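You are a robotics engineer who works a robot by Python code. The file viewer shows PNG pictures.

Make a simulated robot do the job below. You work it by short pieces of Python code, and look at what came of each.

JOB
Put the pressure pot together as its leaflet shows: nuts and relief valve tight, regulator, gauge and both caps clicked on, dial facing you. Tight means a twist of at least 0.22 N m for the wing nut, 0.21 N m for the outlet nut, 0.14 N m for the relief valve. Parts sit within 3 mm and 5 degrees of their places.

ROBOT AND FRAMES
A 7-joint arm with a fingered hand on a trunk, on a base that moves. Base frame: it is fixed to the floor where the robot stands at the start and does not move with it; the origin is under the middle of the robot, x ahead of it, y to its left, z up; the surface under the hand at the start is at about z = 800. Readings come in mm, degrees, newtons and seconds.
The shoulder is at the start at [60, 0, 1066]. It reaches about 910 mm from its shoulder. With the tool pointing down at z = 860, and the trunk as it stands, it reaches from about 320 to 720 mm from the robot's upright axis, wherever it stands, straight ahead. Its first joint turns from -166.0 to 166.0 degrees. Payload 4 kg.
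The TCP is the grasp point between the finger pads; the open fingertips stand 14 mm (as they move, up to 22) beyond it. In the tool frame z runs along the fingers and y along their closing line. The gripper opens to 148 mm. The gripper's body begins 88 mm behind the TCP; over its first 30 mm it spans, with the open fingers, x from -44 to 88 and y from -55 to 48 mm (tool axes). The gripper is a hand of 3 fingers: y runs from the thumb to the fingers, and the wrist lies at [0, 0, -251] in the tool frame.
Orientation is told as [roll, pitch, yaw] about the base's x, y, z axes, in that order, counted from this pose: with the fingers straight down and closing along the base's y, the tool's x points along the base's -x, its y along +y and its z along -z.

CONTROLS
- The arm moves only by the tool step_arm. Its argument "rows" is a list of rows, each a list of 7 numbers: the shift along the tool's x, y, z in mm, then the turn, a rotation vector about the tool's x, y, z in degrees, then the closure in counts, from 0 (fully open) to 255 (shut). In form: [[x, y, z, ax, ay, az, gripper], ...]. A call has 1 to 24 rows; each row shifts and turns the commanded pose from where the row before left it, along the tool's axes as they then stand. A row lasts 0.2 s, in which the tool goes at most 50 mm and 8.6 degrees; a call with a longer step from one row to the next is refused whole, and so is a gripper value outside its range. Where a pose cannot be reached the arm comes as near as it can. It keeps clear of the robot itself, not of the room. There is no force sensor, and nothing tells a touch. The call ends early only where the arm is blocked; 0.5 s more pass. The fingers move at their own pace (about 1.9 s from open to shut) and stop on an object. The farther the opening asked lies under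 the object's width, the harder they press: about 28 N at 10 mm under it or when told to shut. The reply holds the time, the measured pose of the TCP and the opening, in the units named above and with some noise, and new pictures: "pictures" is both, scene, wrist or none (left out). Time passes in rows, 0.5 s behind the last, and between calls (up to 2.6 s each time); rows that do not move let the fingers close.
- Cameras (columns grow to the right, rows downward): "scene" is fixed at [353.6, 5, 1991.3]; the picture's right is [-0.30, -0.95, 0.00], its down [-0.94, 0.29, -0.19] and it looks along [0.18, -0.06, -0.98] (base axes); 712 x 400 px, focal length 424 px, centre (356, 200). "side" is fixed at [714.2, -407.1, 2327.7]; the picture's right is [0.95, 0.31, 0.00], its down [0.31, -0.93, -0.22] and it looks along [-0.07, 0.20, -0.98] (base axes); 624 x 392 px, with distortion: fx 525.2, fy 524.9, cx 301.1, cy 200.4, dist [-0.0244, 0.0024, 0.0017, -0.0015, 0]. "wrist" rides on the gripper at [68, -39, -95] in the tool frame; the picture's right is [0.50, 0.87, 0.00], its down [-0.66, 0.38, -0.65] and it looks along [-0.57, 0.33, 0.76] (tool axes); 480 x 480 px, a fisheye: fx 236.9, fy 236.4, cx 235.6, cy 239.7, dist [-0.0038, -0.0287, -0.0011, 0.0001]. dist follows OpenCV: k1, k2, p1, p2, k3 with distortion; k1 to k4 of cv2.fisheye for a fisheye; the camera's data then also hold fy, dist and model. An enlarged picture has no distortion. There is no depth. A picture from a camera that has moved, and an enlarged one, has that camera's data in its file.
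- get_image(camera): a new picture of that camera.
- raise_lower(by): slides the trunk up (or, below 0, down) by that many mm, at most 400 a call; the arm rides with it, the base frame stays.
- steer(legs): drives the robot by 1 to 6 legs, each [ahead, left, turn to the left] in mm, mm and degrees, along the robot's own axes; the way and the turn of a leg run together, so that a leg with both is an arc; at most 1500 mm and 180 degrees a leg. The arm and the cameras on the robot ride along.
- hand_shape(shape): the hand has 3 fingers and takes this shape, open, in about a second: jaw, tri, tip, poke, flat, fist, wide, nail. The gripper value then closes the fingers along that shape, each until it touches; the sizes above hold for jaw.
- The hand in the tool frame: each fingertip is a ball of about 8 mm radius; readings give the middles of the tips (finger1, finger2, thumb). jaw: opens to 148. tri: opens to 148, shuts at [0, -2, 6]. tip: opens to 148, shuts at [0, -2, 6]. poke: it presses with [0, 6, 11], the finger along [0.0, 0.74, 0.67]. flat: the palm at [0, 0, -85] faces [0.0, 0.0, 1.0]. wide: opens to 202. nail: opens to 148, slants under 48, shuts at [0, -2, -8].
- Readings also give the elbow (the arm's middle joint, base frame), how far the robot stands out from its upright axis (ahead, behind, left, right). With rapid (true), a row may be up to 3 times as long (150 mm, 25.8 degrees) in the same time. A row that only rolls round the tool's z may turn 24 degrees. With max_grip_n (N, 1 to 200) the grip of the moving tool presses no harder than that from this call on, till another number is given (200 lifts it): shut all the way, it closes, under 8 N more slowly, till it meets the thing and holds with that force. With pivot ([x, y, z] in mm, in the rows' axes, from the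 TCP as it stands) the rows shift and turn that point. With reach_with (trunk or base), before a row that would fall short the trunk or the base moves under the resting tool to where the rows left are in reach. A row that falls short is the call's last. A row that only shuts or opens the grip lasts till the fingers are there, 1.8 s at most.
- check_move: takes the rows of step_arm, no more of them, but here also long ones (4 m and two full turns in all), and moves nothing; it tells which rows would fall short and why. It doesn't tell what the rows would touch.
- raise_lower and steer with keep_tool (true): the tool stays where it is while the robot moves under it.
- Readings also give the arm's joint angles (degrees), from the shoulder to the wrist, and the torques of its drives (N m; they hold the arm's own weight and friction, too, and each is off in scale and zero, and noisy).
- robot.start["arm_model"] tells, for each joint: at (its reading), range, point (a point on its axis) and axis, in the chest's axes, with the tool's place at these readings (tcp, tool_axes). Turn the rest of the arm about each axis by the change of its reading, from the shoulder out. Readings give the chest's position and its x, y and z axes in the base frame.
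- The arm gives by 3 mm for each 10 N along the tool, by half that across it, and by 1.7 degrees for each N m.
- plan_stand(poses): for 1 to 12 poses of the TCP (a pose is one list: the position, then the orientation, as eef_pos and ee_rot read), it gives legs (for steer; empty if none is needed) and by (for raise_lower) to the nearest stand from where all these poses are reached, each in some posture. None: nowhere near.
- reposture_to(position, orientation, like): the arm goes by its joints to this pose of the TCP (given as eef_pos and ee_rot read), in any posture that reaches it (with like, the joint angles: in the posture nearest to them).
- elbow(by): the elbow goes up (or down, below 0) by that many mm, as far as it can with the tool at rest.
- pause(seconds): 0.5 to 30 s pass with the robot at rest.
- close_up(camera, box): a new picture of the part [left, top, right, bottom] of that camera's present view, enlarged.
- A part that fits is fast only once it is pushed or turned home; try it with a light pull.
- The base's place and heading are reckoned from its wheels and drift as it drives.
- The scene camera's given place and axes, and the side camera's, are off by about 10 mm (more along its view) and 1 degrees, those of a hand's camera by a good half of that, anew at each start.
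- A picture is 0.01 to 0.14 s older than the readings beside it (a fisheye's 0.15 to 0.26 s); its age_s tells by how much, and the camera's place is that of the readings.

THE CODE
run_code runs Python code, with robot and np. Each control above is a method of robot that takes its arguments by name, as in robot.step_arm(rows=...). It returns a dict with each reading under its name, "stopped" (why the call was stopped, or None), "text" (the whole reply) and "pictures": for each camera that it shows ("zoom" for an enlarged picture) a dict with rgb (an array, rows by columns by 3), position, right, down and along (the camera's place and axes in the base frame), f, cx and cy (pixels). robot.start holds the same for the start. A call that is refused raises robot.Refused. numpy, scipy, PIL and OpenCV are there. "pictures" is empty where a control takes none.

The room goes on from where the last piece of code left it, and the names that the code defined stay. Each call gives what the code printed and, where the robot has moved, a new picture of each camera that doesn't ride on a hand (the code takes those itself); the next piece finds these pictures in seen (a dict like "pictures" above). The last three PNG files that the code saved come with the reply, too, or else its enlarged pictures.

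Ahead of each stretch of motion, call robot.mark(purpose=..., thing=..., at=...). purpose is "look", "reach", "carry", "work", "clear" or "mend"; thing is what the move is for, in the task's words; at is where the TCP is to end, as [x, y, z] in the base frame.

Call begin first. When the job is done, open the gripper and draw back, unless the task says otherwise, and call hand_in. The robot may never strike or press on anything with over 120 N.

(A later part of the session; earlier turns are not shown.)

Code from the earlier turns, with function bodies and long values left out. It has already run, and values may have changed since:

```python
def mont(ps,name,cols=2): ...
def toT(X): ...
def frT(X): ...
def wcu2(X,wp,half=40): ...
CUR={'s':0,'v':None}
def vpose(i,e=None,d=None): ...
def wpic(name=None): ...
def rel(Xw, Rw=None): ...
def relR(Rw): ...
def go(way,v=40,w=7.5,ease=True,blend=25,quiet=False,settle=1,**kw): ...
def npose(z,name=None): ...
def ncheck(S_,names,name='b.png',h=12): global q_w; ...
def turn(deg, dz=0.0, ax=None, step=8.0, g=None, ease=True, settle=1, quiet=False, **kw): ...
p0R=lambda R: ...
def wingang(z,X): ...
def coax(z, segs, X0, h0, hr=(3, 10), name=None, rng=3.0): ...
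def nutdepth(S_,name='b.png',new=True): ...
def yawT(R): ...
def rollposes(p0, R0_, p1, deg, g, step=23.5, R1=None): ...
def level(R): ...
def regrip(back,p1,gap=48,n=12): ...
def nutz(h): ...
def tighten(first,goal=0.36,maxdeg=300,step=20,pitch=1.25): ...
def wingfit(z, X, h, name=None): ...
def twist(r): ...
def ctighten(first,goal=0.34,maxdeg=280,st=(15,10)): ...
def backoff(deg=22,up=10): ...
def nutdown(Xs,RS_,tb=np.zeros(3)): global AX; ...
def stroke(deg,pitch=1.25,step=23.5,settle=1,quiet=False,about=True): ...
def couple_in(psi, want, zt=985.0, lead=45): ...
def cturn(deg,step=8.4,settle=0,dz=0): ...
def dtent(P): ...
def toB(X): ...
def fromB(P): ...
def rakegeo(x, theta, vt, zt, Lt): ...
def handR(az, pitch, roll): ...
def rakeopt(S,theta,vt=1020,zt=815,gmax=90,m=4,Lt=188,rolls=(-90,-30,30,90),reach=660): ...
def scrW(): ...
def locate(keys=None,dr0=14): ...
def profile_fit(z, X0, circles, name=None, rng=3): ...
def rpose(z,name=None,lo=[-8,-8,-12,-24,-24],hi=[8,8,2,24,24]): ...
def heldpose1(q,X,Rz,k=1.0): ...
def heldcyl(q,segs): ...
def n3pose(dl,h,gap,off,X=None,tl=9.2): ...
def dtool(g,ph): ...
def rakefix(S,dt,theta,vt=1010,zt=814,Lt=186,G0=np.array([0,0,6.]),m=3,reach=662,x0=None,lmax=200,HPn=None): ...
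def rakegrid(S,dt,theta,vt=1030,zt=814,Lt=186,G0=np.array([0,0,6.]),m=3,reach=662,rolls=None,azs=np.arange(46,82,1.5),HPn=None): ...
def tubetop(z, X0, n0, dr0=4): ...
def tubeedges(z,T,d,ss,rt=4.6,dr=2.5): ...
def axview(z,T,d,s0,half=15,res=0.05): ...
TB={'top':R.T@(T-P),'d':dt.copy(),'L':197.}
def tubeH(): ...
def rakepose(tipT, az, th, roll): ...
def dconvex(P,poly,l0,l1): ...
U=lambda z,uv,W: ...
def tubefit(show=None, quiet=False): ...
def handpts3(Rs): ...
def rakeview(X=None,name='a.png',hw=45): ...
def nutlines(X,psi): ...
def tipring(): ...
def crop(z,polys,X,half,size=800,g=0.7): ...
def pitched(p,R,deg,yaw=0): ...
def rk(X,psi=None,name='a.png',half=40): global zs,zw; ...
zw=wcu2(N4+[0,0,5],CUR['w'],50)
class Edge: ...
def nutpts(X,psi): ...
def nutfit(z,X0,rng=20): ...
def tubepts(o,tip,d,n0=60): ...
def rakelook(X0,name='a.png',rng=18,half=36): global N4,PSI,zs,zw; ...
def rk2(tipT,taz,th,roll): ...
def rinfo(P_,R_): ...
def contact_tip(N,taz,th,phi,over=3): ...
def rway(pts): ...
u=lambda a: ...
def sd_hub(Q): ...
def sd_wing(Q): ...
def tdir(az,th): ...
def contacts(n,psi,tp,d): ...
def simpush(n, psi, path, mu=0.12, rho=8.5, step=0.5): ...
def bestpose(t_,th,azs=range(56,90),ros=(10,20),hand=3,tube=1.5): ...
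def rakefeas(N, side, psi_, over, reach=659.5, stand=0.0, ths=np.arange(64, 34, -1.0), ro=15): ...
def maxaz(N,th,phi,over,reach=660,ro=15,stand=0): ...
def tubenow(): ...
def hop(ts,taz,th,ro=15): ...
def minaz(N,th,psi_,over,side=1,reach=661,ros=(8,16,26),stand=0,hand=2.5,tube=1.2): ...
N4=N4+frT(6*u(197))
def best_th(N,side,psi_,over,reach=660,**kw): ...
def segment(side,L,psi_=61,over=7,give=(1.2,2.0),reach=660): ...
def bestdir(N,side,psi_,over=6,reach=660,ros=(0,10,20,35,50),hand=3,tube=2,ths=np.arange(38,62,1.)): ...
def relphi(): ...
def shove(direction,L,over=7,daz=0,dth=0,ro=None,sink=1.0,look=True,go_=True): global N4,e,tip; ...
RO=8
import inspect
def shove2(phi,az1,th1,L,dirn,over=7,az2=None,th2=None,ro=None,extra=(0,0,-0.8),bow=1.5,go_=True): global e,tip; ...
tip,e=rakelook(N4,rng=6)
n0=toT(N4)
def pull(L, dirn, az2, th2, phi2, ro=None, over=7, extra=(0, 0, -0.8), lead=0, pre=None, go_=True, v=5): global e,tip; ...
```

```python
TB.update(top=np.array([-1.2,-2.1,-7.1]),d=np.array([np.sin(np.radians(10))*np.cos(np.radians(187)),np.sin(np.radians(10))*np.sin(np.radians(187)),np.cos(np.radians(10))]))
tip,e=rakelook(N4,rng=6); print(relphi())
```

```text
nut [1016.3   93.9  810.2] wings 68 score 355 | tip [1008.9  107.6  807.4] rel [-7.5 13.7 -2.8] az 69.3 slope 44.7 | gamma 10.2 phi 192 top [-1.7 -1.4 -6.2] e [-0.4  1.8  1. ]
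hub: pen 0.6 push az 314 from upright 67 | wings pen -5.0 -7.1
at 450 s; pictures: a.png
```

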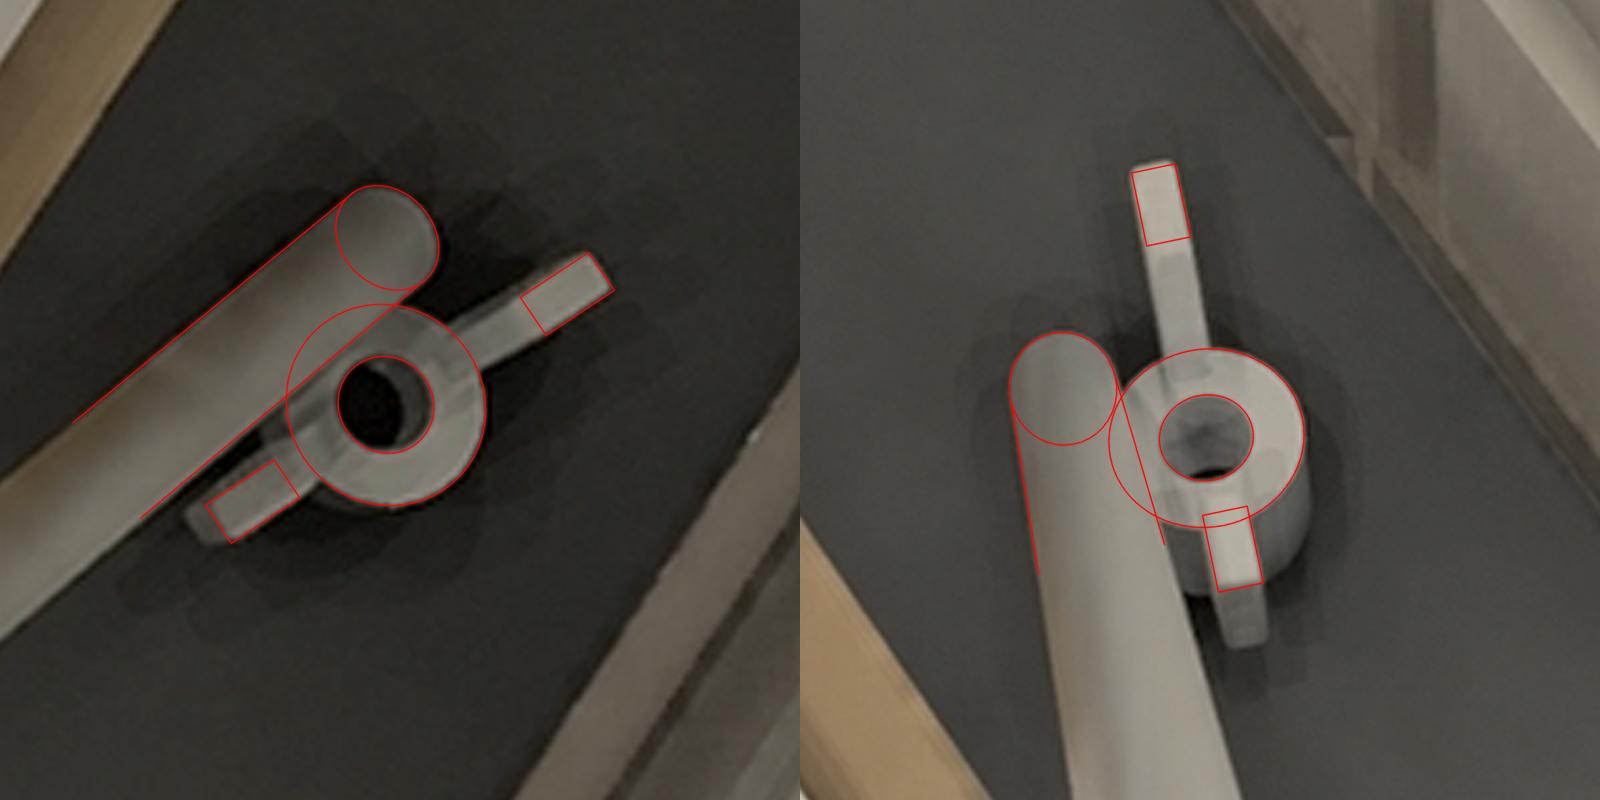

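```python
src=inspect.getsource(tubefit).replace('[(-12,12)]*2','[(-5,5)]*2')
import linecache
def redef(src,name):
    fn='<redef-%s>'%name; linecache.cache[fn]=(len(src),None,src.splitlines(True),fn); exec(compile(src,fn,'exec'),globals())
redef(src,'tubefit')
n0=toT(N4)
for L in (0,8,14):
    N=frT(n0+L*u(298)); print(toT(N).round(1))
    for th in (44,46,48,50): print('  ',th,minaz(N,th,58,7,ros=(0,8,16)))
```

```text
[1016.3   93.9  810.2]
   44 (np.float64(67.0), 53, 293, 0, {'reach': 649.6, 'hand': 25.1, 'tube': 1.9})
   46 (np.float64(64.0), 50, 287, 0, {'reach': 655.4, 'hand': 10.6, 'tube': 1.8})
   48 (np.float64(63.0), 46, 282, 0, {'reach': 665.1, 'hand': 4.8, 'tube': 3.7})
   50 (np.float64(63.0), 42, 278, 0, {'reach': 676.4, 'hand': 4.3, 'tube': 6.6})
[1020.1   86.8  810.2]
   44 (np.float64(63.0), 53, 289, 0, {'reach': 642.0, 'hand': 18.6, 'tube': 1.5})
   46 (np.float64(60.0), 50, 283, 0, {'reach': 649.6, 'hand': 4.2, 'tube': 1.8})
   48 (np.float64(61.0), 46, 280, 0, {'reach': 661.1, 'hand': 4.5, 'tube': 5.6})
   50 (np.float64(61.0), 42, 276, 0, {'reach': 672.5, 'hand': 3.5, 'tube': 8.7})
[1022.9   81.5  810.2]
   44 (np.float64(60.0), 53, 286, 0, {'reach': 637.6, 'hand': 13.8, 'tube': 1.3})
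   46 (np.float64(58.0), 50, 281, 0, {'reach': 646.8, 'hand': 2.7, 'tube': 2.7})
   48 (np.float64(59.0), 46, 278, 0, {'reach': 658.1, 'hand': 3.0, 'tube': 6.6})
   50 (np.float64(60.0), 42, 275, 0, {'reach': 670.1, 'hand': 4.4, 'tube': 10.5})
at 450 s; pictures: none, as the robot has not moved
```

```python
shove2(50,65.5,46,15,299,az2=61,th2=47.5,ro=0,bow=1.0)
```

```text
psi 58 normal 296 model [1023.3   80.2] 66 56 {'reach': 657.1, 'hand': 15.4, 'tube': 3.1} {'reach': 654.9, 'hand': 10.1, 'tube': 6.1}
nut [1024.5   82.7  810.2] wings 60 score 362 | tip [1019.3   97.4  806.3] rel [-5.2 14.7 -3.9] az 61.5 slope 47.5 | gamma 10.4 phi 194 top [-1.6 -1.4 -6.2] e [0.6 1.4 1.9]
moved 13.9 toward 306 hub: pen 0.9 push az 307 from upright 67 | wings pen -4.8 -7.3
at 452 s; pictures: scene, side, a.png
```

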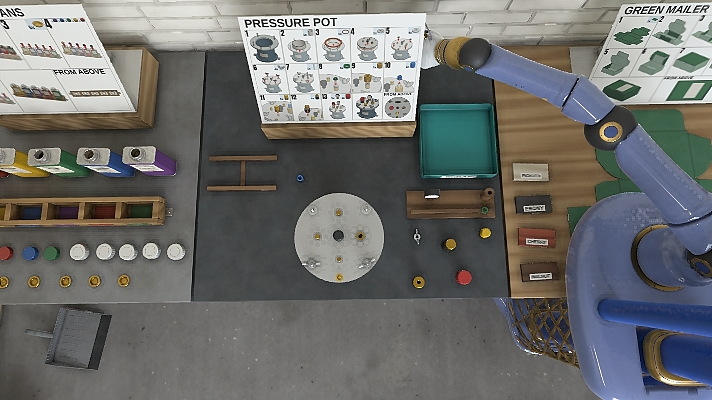

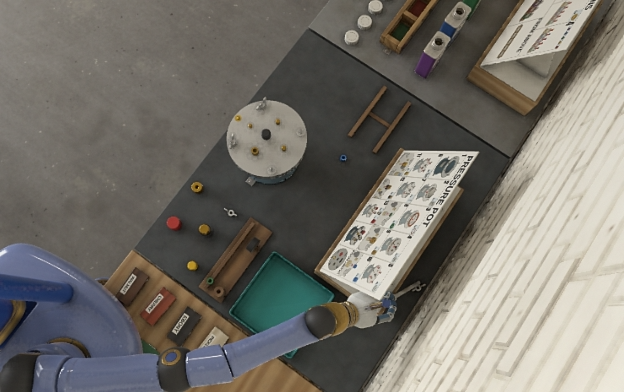

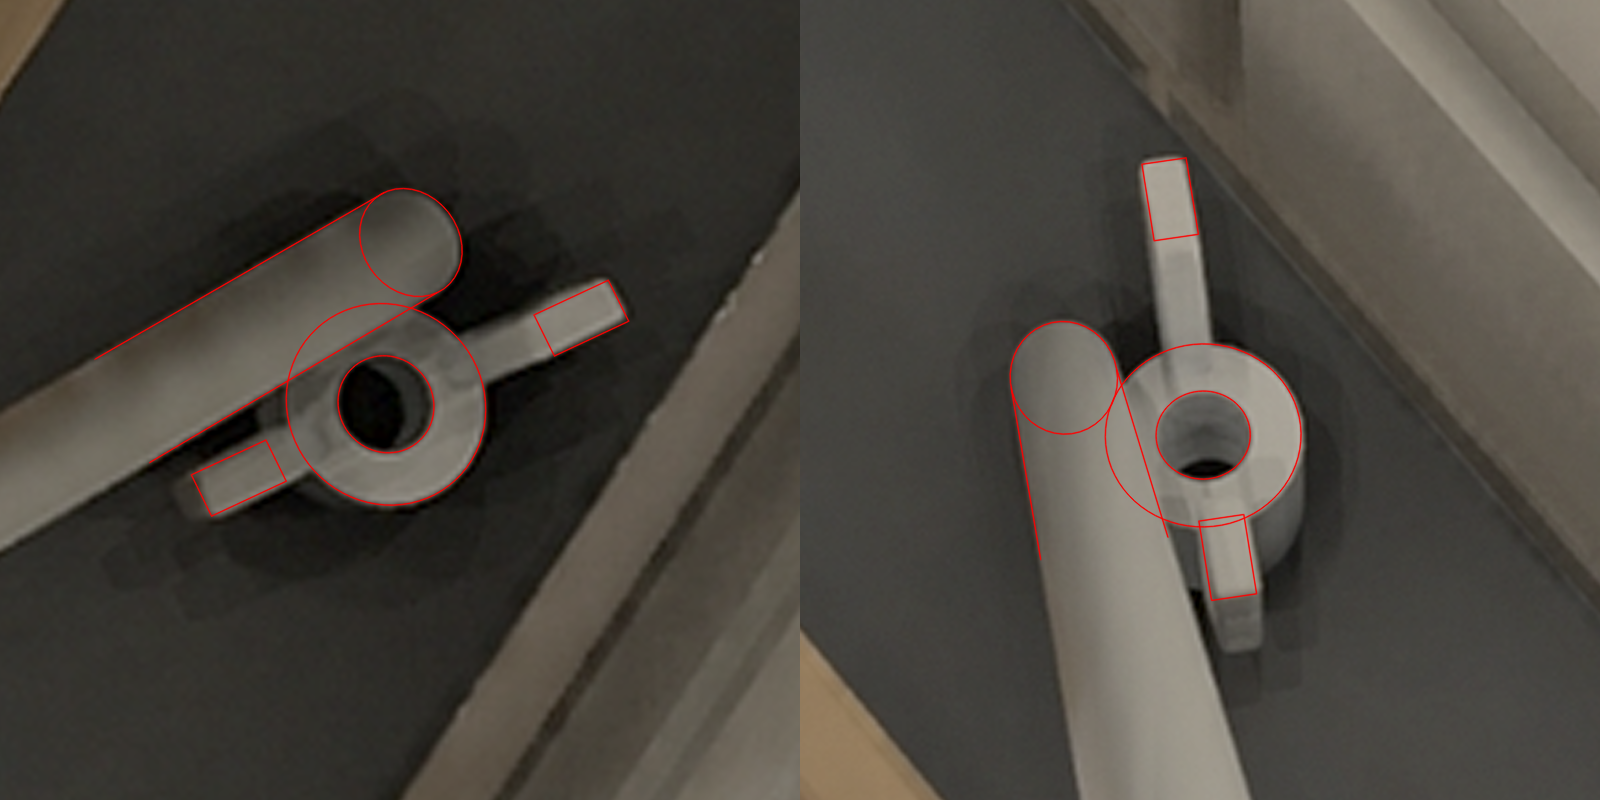

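```python
n0=toT(N4)
for L in (0,14):
    N=frT(n0+L*u(288)); print(toT(N).round(1))
    for th in (46,48,50,52): print('  ',th,minaz(N,th,56,7,ros=(-10,0,8)))
```

```text
[1024.5   82.7  810.2]
   46 (np.float64(58.0), 46, 277, -10, {'reach': 646.8, 'hand': 5.6, 'tube': 5.0})
   48 (np.float64(58.0), 41, 272, -10, {'reach': 657.6, 'hand': 2.8, 'tube': 8.4})
   50 (np.float64(59.0), 37, 269, -10, {'reach': 669.5, 'hand': 4.3, 'tube': 12.5})
   52 (np.float64(60.0), 30, 263, -10, {'reach': 682.1, 'hand': 5.1, 'tube': 16.7})
[1028.9   69.4  810.2]
   46 (np.float64(54.0), 46, 273, -10, {'reach': 639.0, 'hand': 3.8, 'tube': 5.7})
   48 (np.float64(55.0), 41, 269, -10, {'reach': 650.0, 'hand': 3.5, 'tube': 10.0})
   50 (np.float64(56.0), 37, 266, -10, {'reach': 661.6, 'hand': 4.1, 'tube': 14.3})
   52 (np.float64(56.0), 30, 259, -10, {'reach': 673.8, 'hand': 3.7, 'tube': 18.0})
at 452 s; pictures: none, as the robot has not moved
```

```python
shove2(42,59.5,47.5,16,287,az2=56,th2=49.5,ro=-5,bow=2.5)
```

```text
psi 56 normal 282 model [1028.4   66.7] 56 54 {'reach': 657.0, 'hand': 6.8, 'tube': 8.8} {'reach': 657.9, 'hand': 3.9, 'tube': 11.6}
nut [1027.9   71.5  810.2] wings 54 score 294 | tip [1030.4   87.5  807.7] rel [ 2.5 16.  -2.5] az 55.7 slope 48.6 | gamma 9.6 phi 196 top [-2.1 -1.2 -5.8] e [0.5 0.7 1.4]
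moved 11.7 toward 287 hub: pen 0.8 push az 269 from upright 55 | wings pen -0.2 -8.5
at 454 s; pictures: scene, side, a.png
```

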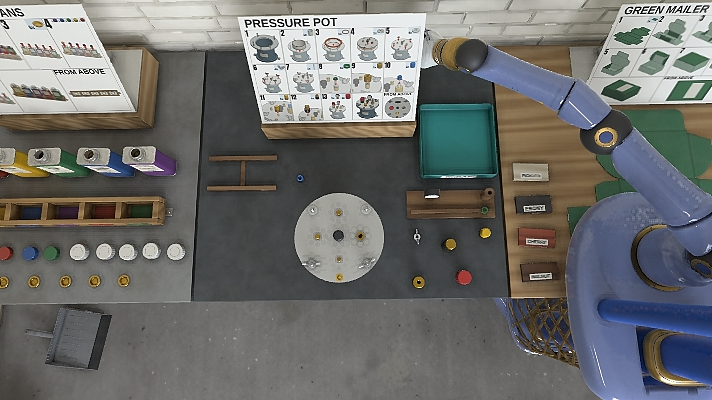

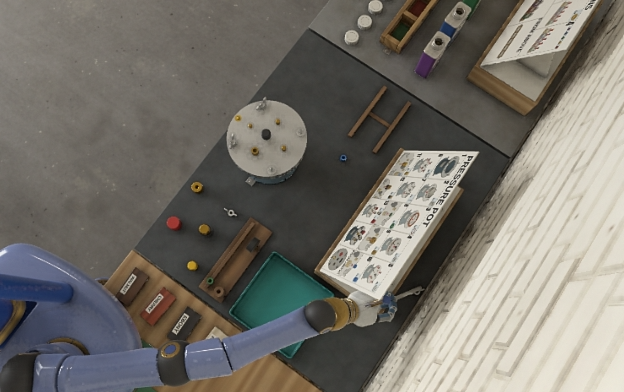

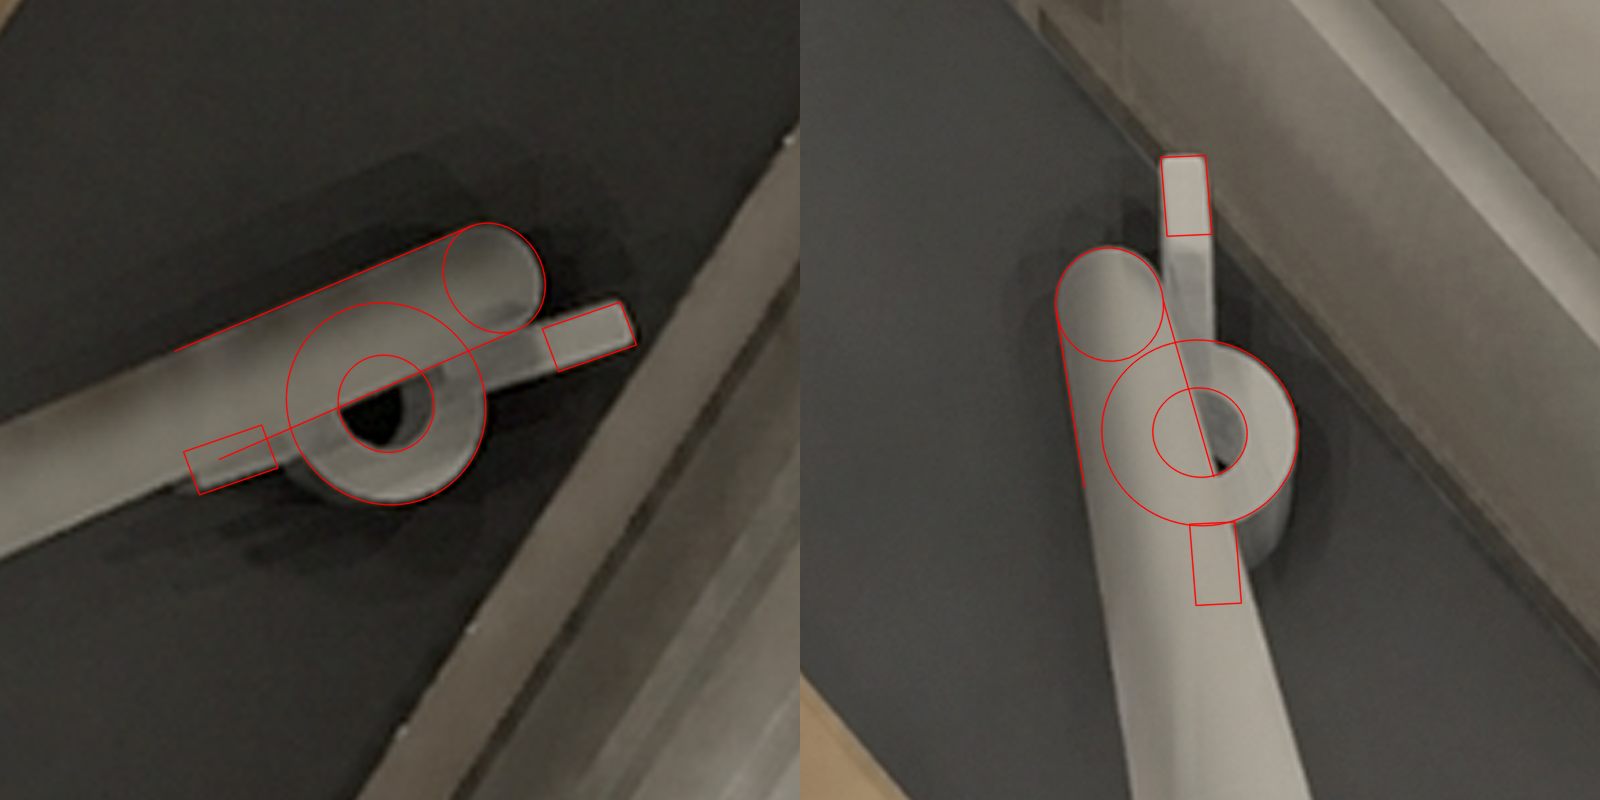

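```python
n0=toT(N4)
for L in (16,32):
    N=frT(n0+L*u(274)); print(toT(N).round(1))
    for th in (48,50,52,54): print('  ',th,minaz(N,th,57,7,ros=(-15,-5,8)))
pull(16,275,54,50.5,42,ro=-8,go_=False)
```

```text
[1029.    55.5  810.2]
   48 (np.float64(52.0), 44, 269, -15, {'reach': 640.6, 'hand': 4.6, 'tube': 7.5})
   50 (np.float64(53.0), 39, 265, -15, {'reach': 652.1, 'hand': 3.7, 'tube': 11.8})
   52 (np.float64(54.0), 34, 261, -15, {'reach': 664.3, 'hand': 3.8, 'tube': 16.1})
   54 (np.float64(54.0), 27, 254, -15, {'reach': 677.1, 'hand': 2.9, 'tube': 20.1})
[1030.1   39.6  810.2]
   48 (np.float64(50.0), 44, 267, -15, {'reach': 630.0, 'hand': 11.4, 'tube': 7.2})
   50 (np.float64(50.0), 39, 262, -15, {'reach': 641.6, 'hand': 7.8, 'tube': 10.9})
   52 (np.float64(50.0), 34, 257, -15, {'reach': 653.8, 'hand': 3.6, 'tube': 14.7})
   54 (np.float64(51.0), 27, 251, -15, {'reach': 666.4, 'hand': 3.9, 'tube': 19.4})
psi 59 normal 276 tip dir 270 goal [1029.3   55.5] model [1028.2   55. ] 54 52 {'reach': 657.6, 'hand': 3.2, 'tube': 12.0} {'reach': 656.9, 'hand': 3.8, 'tube': 12.4}
at 454 s; pictures: none, as the robot has not moved
```

```python
pull(18,274,54,50.5,41,ro=-10,lead=1.0)
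```

```text
psi 58 normal 275 tip dir 271 goal [1029.2   53.5] model [1028.3   52. ] 54 52 {'reach': 656.2, 'hand': 4.3, 'tube': 12.1} {'reach': 654.1, 'hand': 6.5, 'tube': 12.5}
nut [1029.2   52.9  810.2] wings 53 score 295 | tip [1032.7   69.   807.3] rel [ 3.4 16.1 -2.9] az 53.3 slope 50.0 | gamma 8.7 phi 197 top [-2.3 -1.3 -6. ] e [-0.3  1.4  0.9]
moved 18.6 toward 274 hub: pen 0.7 push az 267 from upright 54 | wings pen 0.1 -9.3
at 456 s; pictures: scene, side, a.png
```

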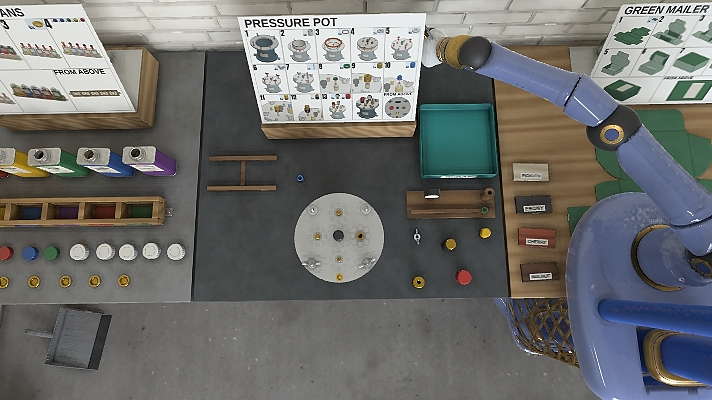

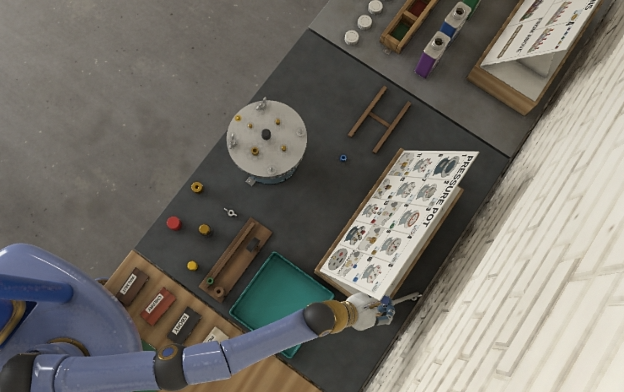

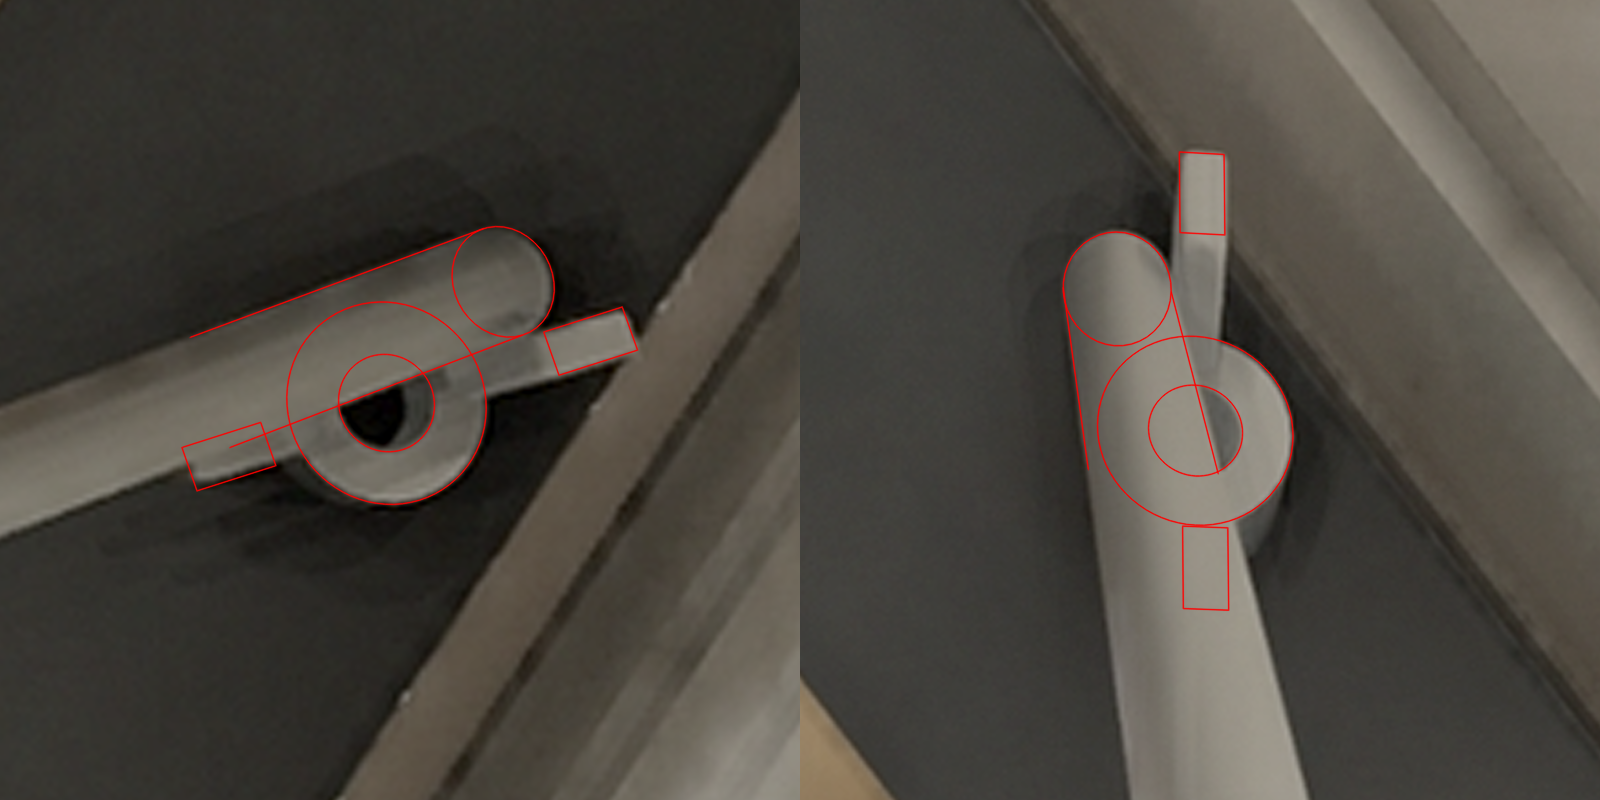

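```python
for az2,th2 in ((50,53),(48,53),(48,54),(46,54)):
    pull(32,271,az2,th2,270-180-az2,ro=-10,lead=1.0,go_=False)
```

```text
psi 60 normal 270 tip dir 270 goal [1029.8   20.9] model [1026.9   19.7] 46 53 {'reach': 651.5, 'hand': 10.8, 'tube': 13.6} {'reach': 648.7, 'hand': 15.9, 'tube': 14.0}
psi 61 normal 270 tip dir 270 goal [1029.8   20.9] model [1027.    19.7] 46 53 {'reach': 651.5, 'hand': 7.6, 'tube': 12.8} {'reach': 649.2, 'hand': 9.9, 'tube': 12.5}
psi 62 normal 270 tip dir 270 goal [1029.8   20.9] model [1027.    19.7] 46 53 {'reach': 654.4, 'hand': 6.5, 'tube': 13.4} {'reach': 655.3, 'hand': 7.4, 'tube': 13.8}
psi 62 normal 270 tip dir 270 goal [1029.8   20.9] model [1027.1   19.7] 46 53 {'reach': 654.6, 'hand': 3.3, 'tube': 12.6} {'reach': 656.2, 'hand': 1.3, 'tube': 12.4}
at 456 s; pictures: none, as the robot has not moved
```

```python
pull(32,271.5,49,53.5,37,ro=-10,lead=0.5,v=7)
```

```text
psi 59 normal 266 tip dir 272 goal [1030.1   20.9] model [1026.3   20.6] 36 53 {'reach': 653.5, 'hand': 8.7, 'tube': 14.0} {'reach': 653.1, 'hand': 11.7, 'tube': 15.0}
nut [1030.2   22.1  810.2] wings 47 score 284 | tip [1034.4   37.4  807.5] rel [ 4.2 15.3 -2.7] az 49.4 slope 53.5 | gamma 9.1 phi 198 top [-2.1 -1.3 -6.2] e [0.9 1.4 1.1]
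moved 30.8 toward 272 hub: pen 0.7 push az 262 from upright 60 | wings pen -0.1 -10.3
at 457 s; pictures: scene, side, a.png
```

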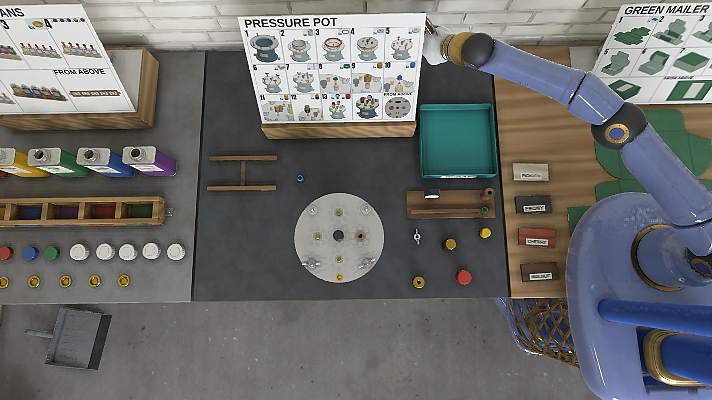

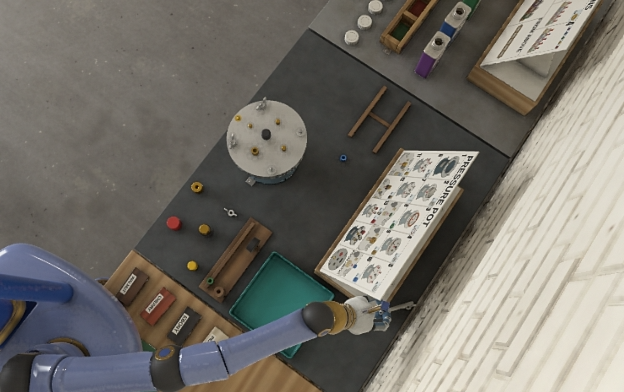

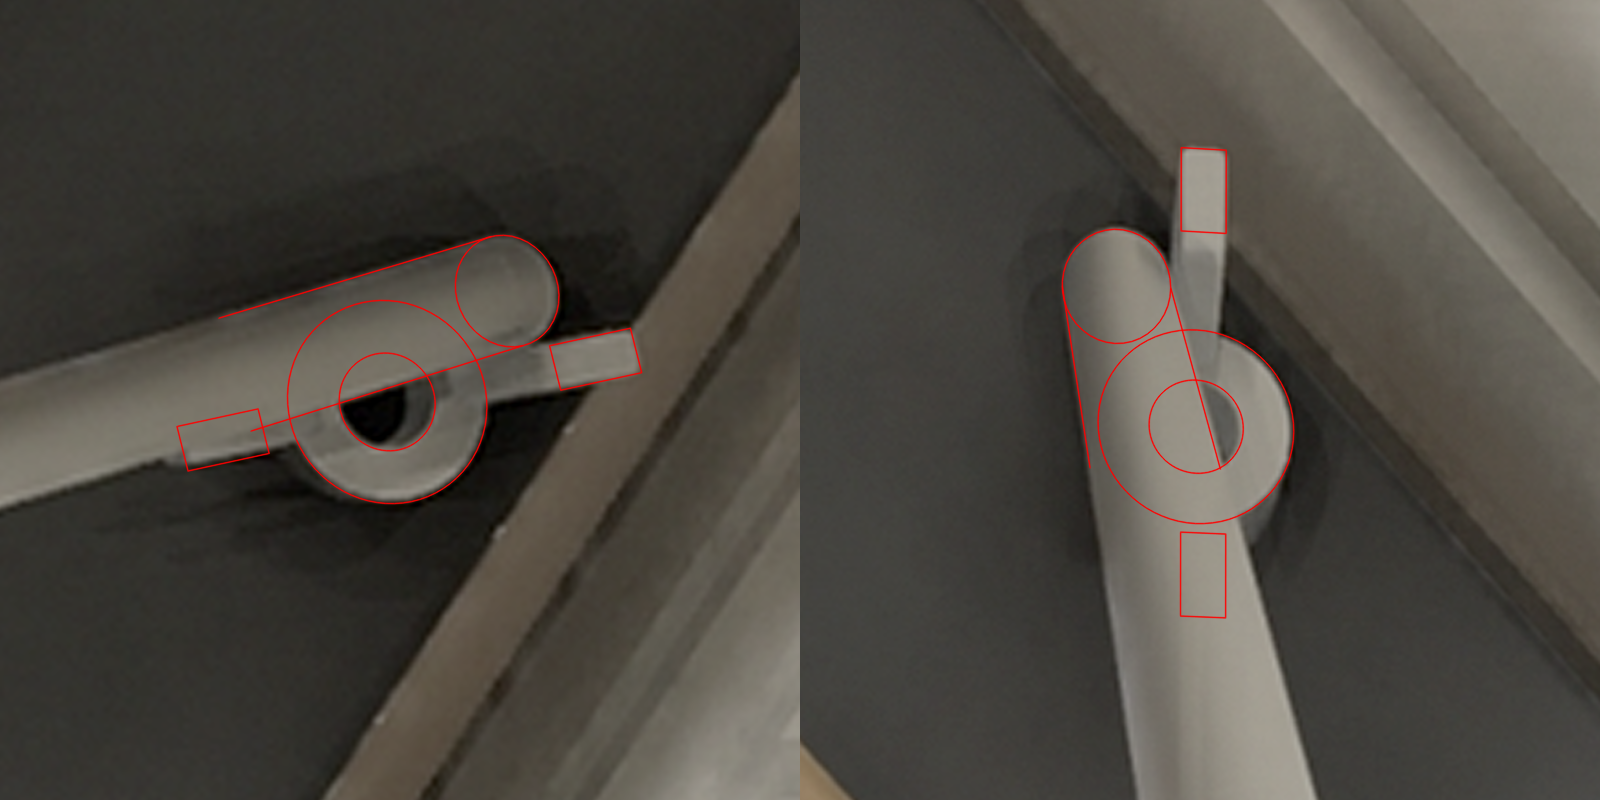

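```python
for az2,th2 in ((46,57),(44,57),(44,58),(42,57)):
    pull(45,266,az2,th2,257-180-az2,ro=-10,lead=0.5,go_=False)
```

```text
psi 61 normal 257 tip dir 268 goal [1027.1  -22.8] model [1020.2  -20. ] 6 56 {'reach': 648.2, 'hand': 22.3, 'tube': 16.5} {'reach': 643.6, 'hand': 33.6, 'tube': 16.7}
psi 61 normal 257 tip dir 268 goal [1027.1  -22.8] model [1020.1  -20. ] 6 56 {'reach': 648.5, 'hand': 19.4, 'tube': 15.9} {'reach': 644.6, 'hand': 28.2, 'tube': 15.5}
psi 62 normal 257 tip dir 268 goal [1027.1  -22.8] model [1020.1  -19.9] 6 56 {'reach': 651.7, 'hand': 18.1, 'tube': 16.5} {'reach': 651.2, 'hand': 25.5, 'tube': 16.9}
psi 62 normal 257 tip dir 268 goal [1027.1  -22.8] model [1020.1  -19.9] 7 56 {'reach': 649.0, 'hand': 16.5, 'tube': 15.2} {'reach': 646.1, 'hand': 22.7, 'tube': 14.3}
at 457 s; pictures: none, as the robot has not moved
```

```python
pull(45,263.5,44,57,258-180-44,ro=-10,lead=0.5,v=8)
```

```text
psi 62 normal 258 tip dir 265 goal [1025.1  -22.6] model [1022.1  -22.6] 32 57 {'reach': 647.9, 'hand': 19.0, 'tube': 14.9} {'reach': 643.3, 'hand': 27.4, 'tube': 13.5}
nut [1026.3  -23.1  810.2] wings 45 score 332 | tip [1031.3   -7.8  806.5] rel [ 5.  15.3 -3.7] az 43.4 slope 56.7 | gamma 8.6 phi 199 top [-2.2 -1.3 -6.2] e [1.9 2.1 0.7]
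moved 45.4 toward 265 hub: pen 0.6 push az 260 from upright 61 | wings pen -0.3 -11.0
at 459 s; pictures: scene, side, a.png
```

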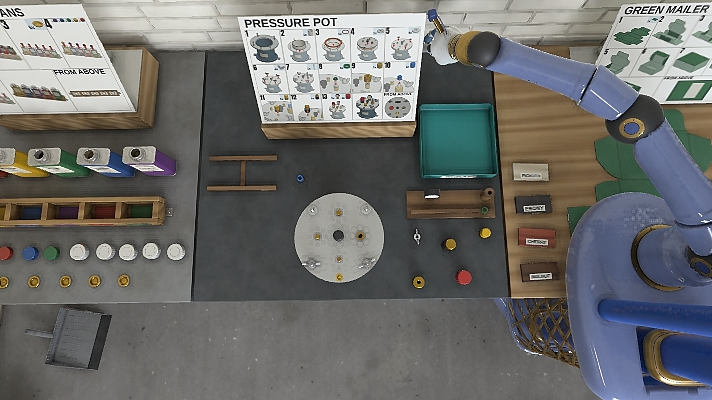

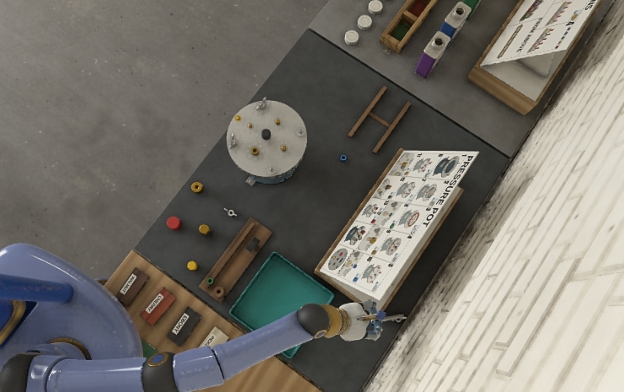

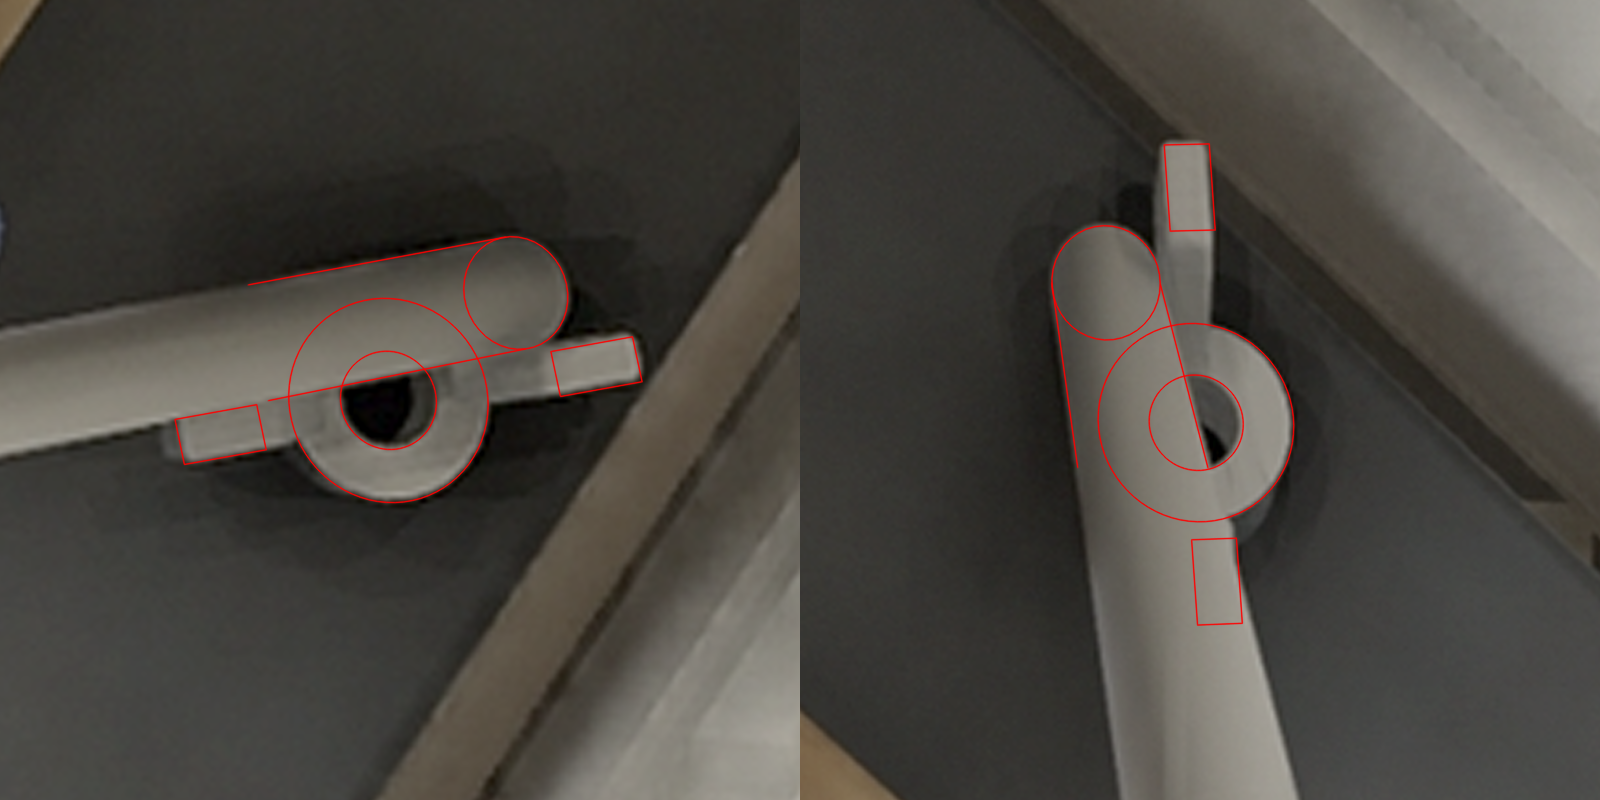

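```python
pull(50,260,42,61,249-180-42,ro=-5,lead=0.5,v=9,go_=False)
pull(50,260,42,61,249-180-42,ro=-5,lead=0.5,v=9)
```

```text
psi 64 normal 249 tip dir 263 goal [1017.6  -72.3] model [1013.4  -70.9] 14 60 {'reach': 639.2, 'hand': 41.6, 'tube': 19.3} {'reach': 636.0, 'hand': 57.2, 'tube': 34.8}
psi 64 normal 249 tip dir 263 goal [1017.6  -72.3] model [1013.4  -70.9] 14 60 {'reach': 639.2, 'hand': 41.6, 'tube': 19.3} {'reach': 636.0, 'hand': 57.2, 'tube': 34.8}
nut [1018.5  -70.5  810.2] wings 38 score 301 | tip [1024.8  -55.6  805. ] rel [ 6.3 14.9 -5.2] az 43.1 slope 60.7 | gamma 8.8 phi 200 top [-2.1 -1.3 -6.3] e [0.8 1.6 0.7]
moved 48.1 toward 261 hub: pen 0.9 push az 254 from upright 64 | wings pen -0.4 -10.9
at 461 s; pictures: scene, side, a.png
```

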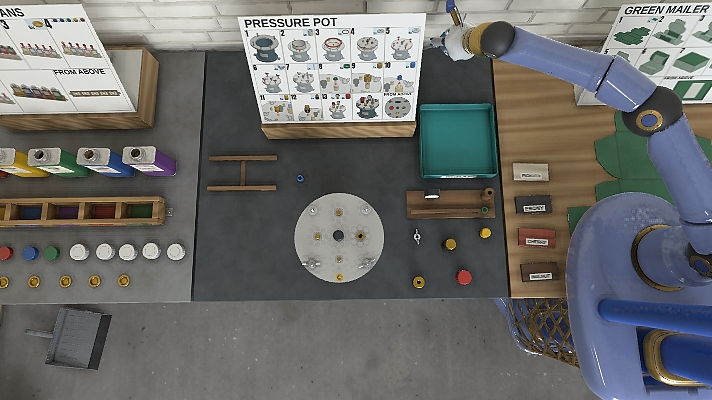

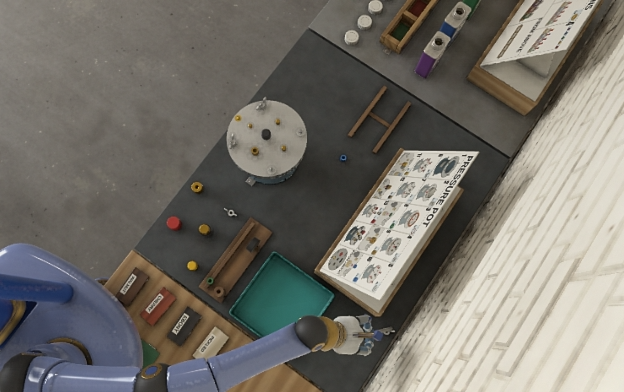

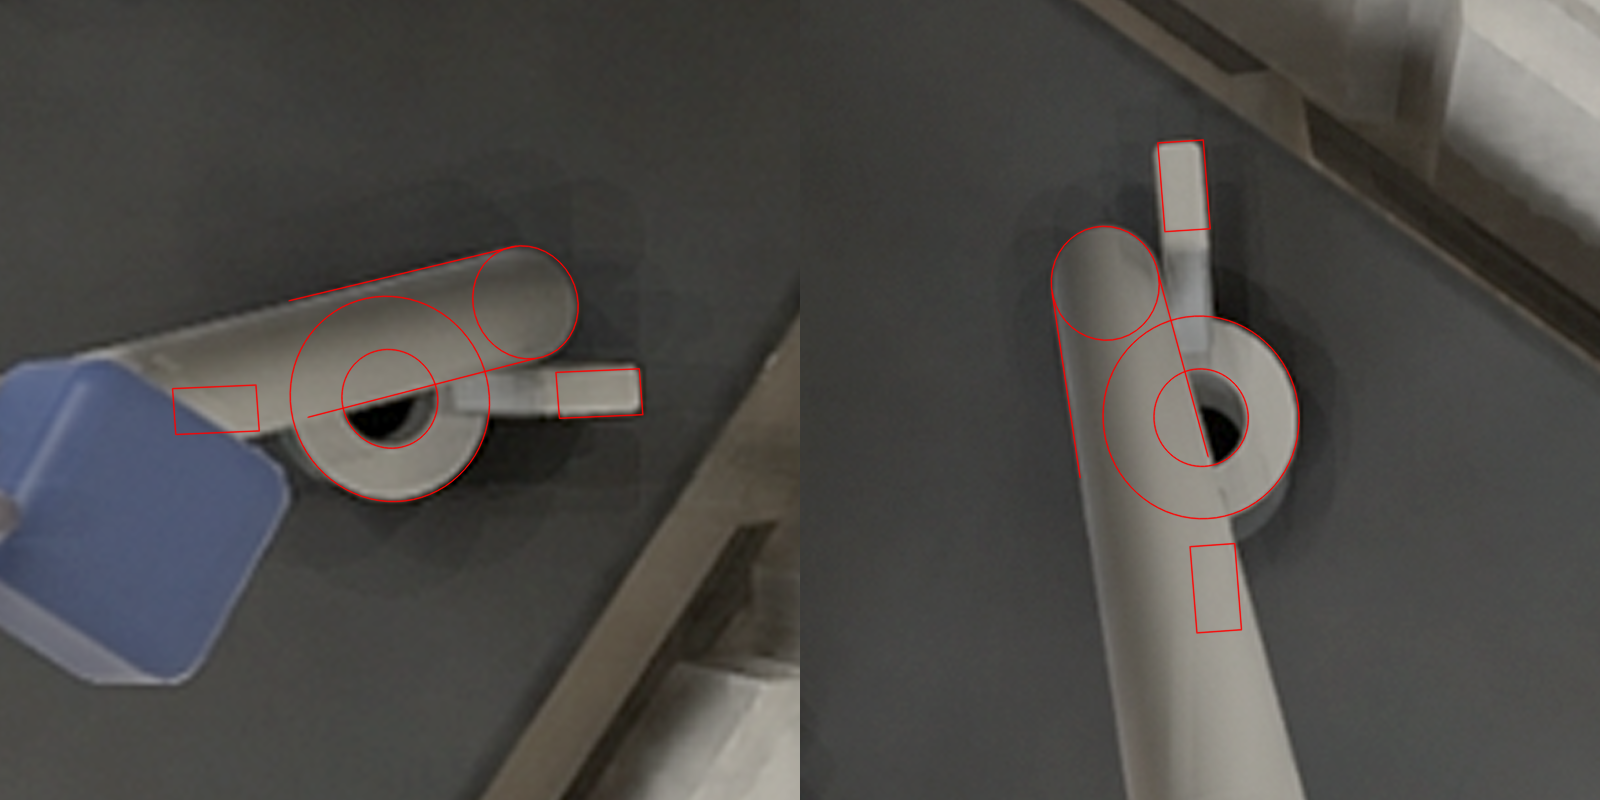

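```python
def rakelook(X0,name='a.png',rng=18,half=36):
    global zw,N4,PSI
    wpic(); tip=tubefit(quiet=True); zw=wcu2(X0+[0,0,5],CUR['w'],55); N4,PSI,sc=nutfit(zw,X0,rng); d=vpose(CUR['v'])[1]@TB['d']; dT=toT(d); g=TB['d']
    print('nut',toT(N4).round(1),'wings %.0f score %.0f'%(PSI,sc),'| tip',toT(tip).round(1),'rel',toT(tip-N4).round(1),'az %.1f slope %.1f'%(np.degrees(np.arctan2(dT[1],dT[0])),np.degrees(np.arcsin(-dT[2]))),'| gamma %.1f phi %.0f'%(np.degrees(np.arccos(g[2])),np.degrees(np.arctan2(g[1],g[0]))%360))
    mont([crop(zw,nutlines(N4,PSI)+tipring(),N4+[0,0,6],half)],name); return tip,None
tip,e=rakelook(N4,rng=6); print(relphi())
pull(45,257,40,63,241-180-40,ro=0,lead=0.5,extra=(0,0,0.6),v=9,go_=False)
```

```text
nut [1017.4  -72.5  810.2] wings 40 score 294 | tip [1023.9  -57.1  804.7] rel [ 6.5 15.4 -5.5] az 43.2 slope 60.7 | gamma 8.9 phi 200
hub: pen 0.6 push az 255 from upright 65 | wings pen -0.4 -11.3
psi 65 normal 241 tip dir 260 goal [1007.3 -116.4] model [1001.7 -110.5] -15 61 {'reach': 625.6, 'hand': 72.4, 'tube': 47.9} {'reach': 618.5, 'hand': 70.2, 'tube': 63.6}
at 461 s; pictures: a.png
```

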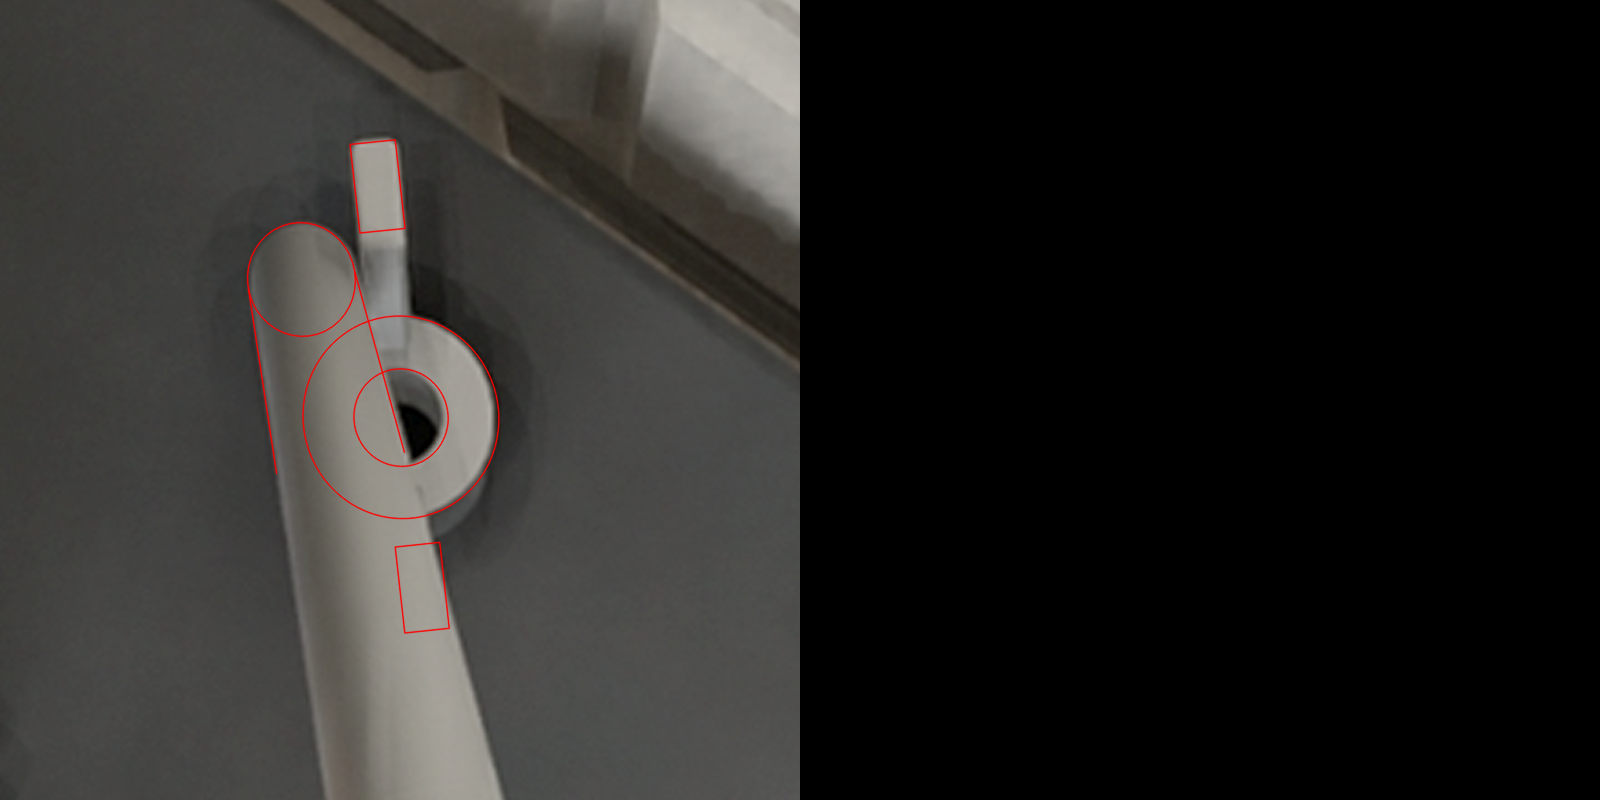

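```python
pull(40,259,38,63,241-180-38,ro=0,lead=0.5,extra=(0,0,0.3),v=9)
```

```text
psi 65 normal 241 tip dir 263 goal [1009.8 -111.8] model [1004.  -105.7] -17 62 {'reach': 628.7, 'hand': 69.0, 'tube': 46.7} {'reach': 625.1, 'hand': 69.3, 'tube': 60.7}
nut [1008.5 -111.2  810.2] wings 11 score 260 | tip [1019.2 -100.2  807.3] rel [10.7 11.  -2.9] az 37.0 slope 62.9 | gamma 8.3 phi 200
moved 39.7 toward 257 hub: pen 0.7 push az 227 from upright 63 | wings pen -0.0 -11.3
at 463 s; pictures: scene, side, a.png
```

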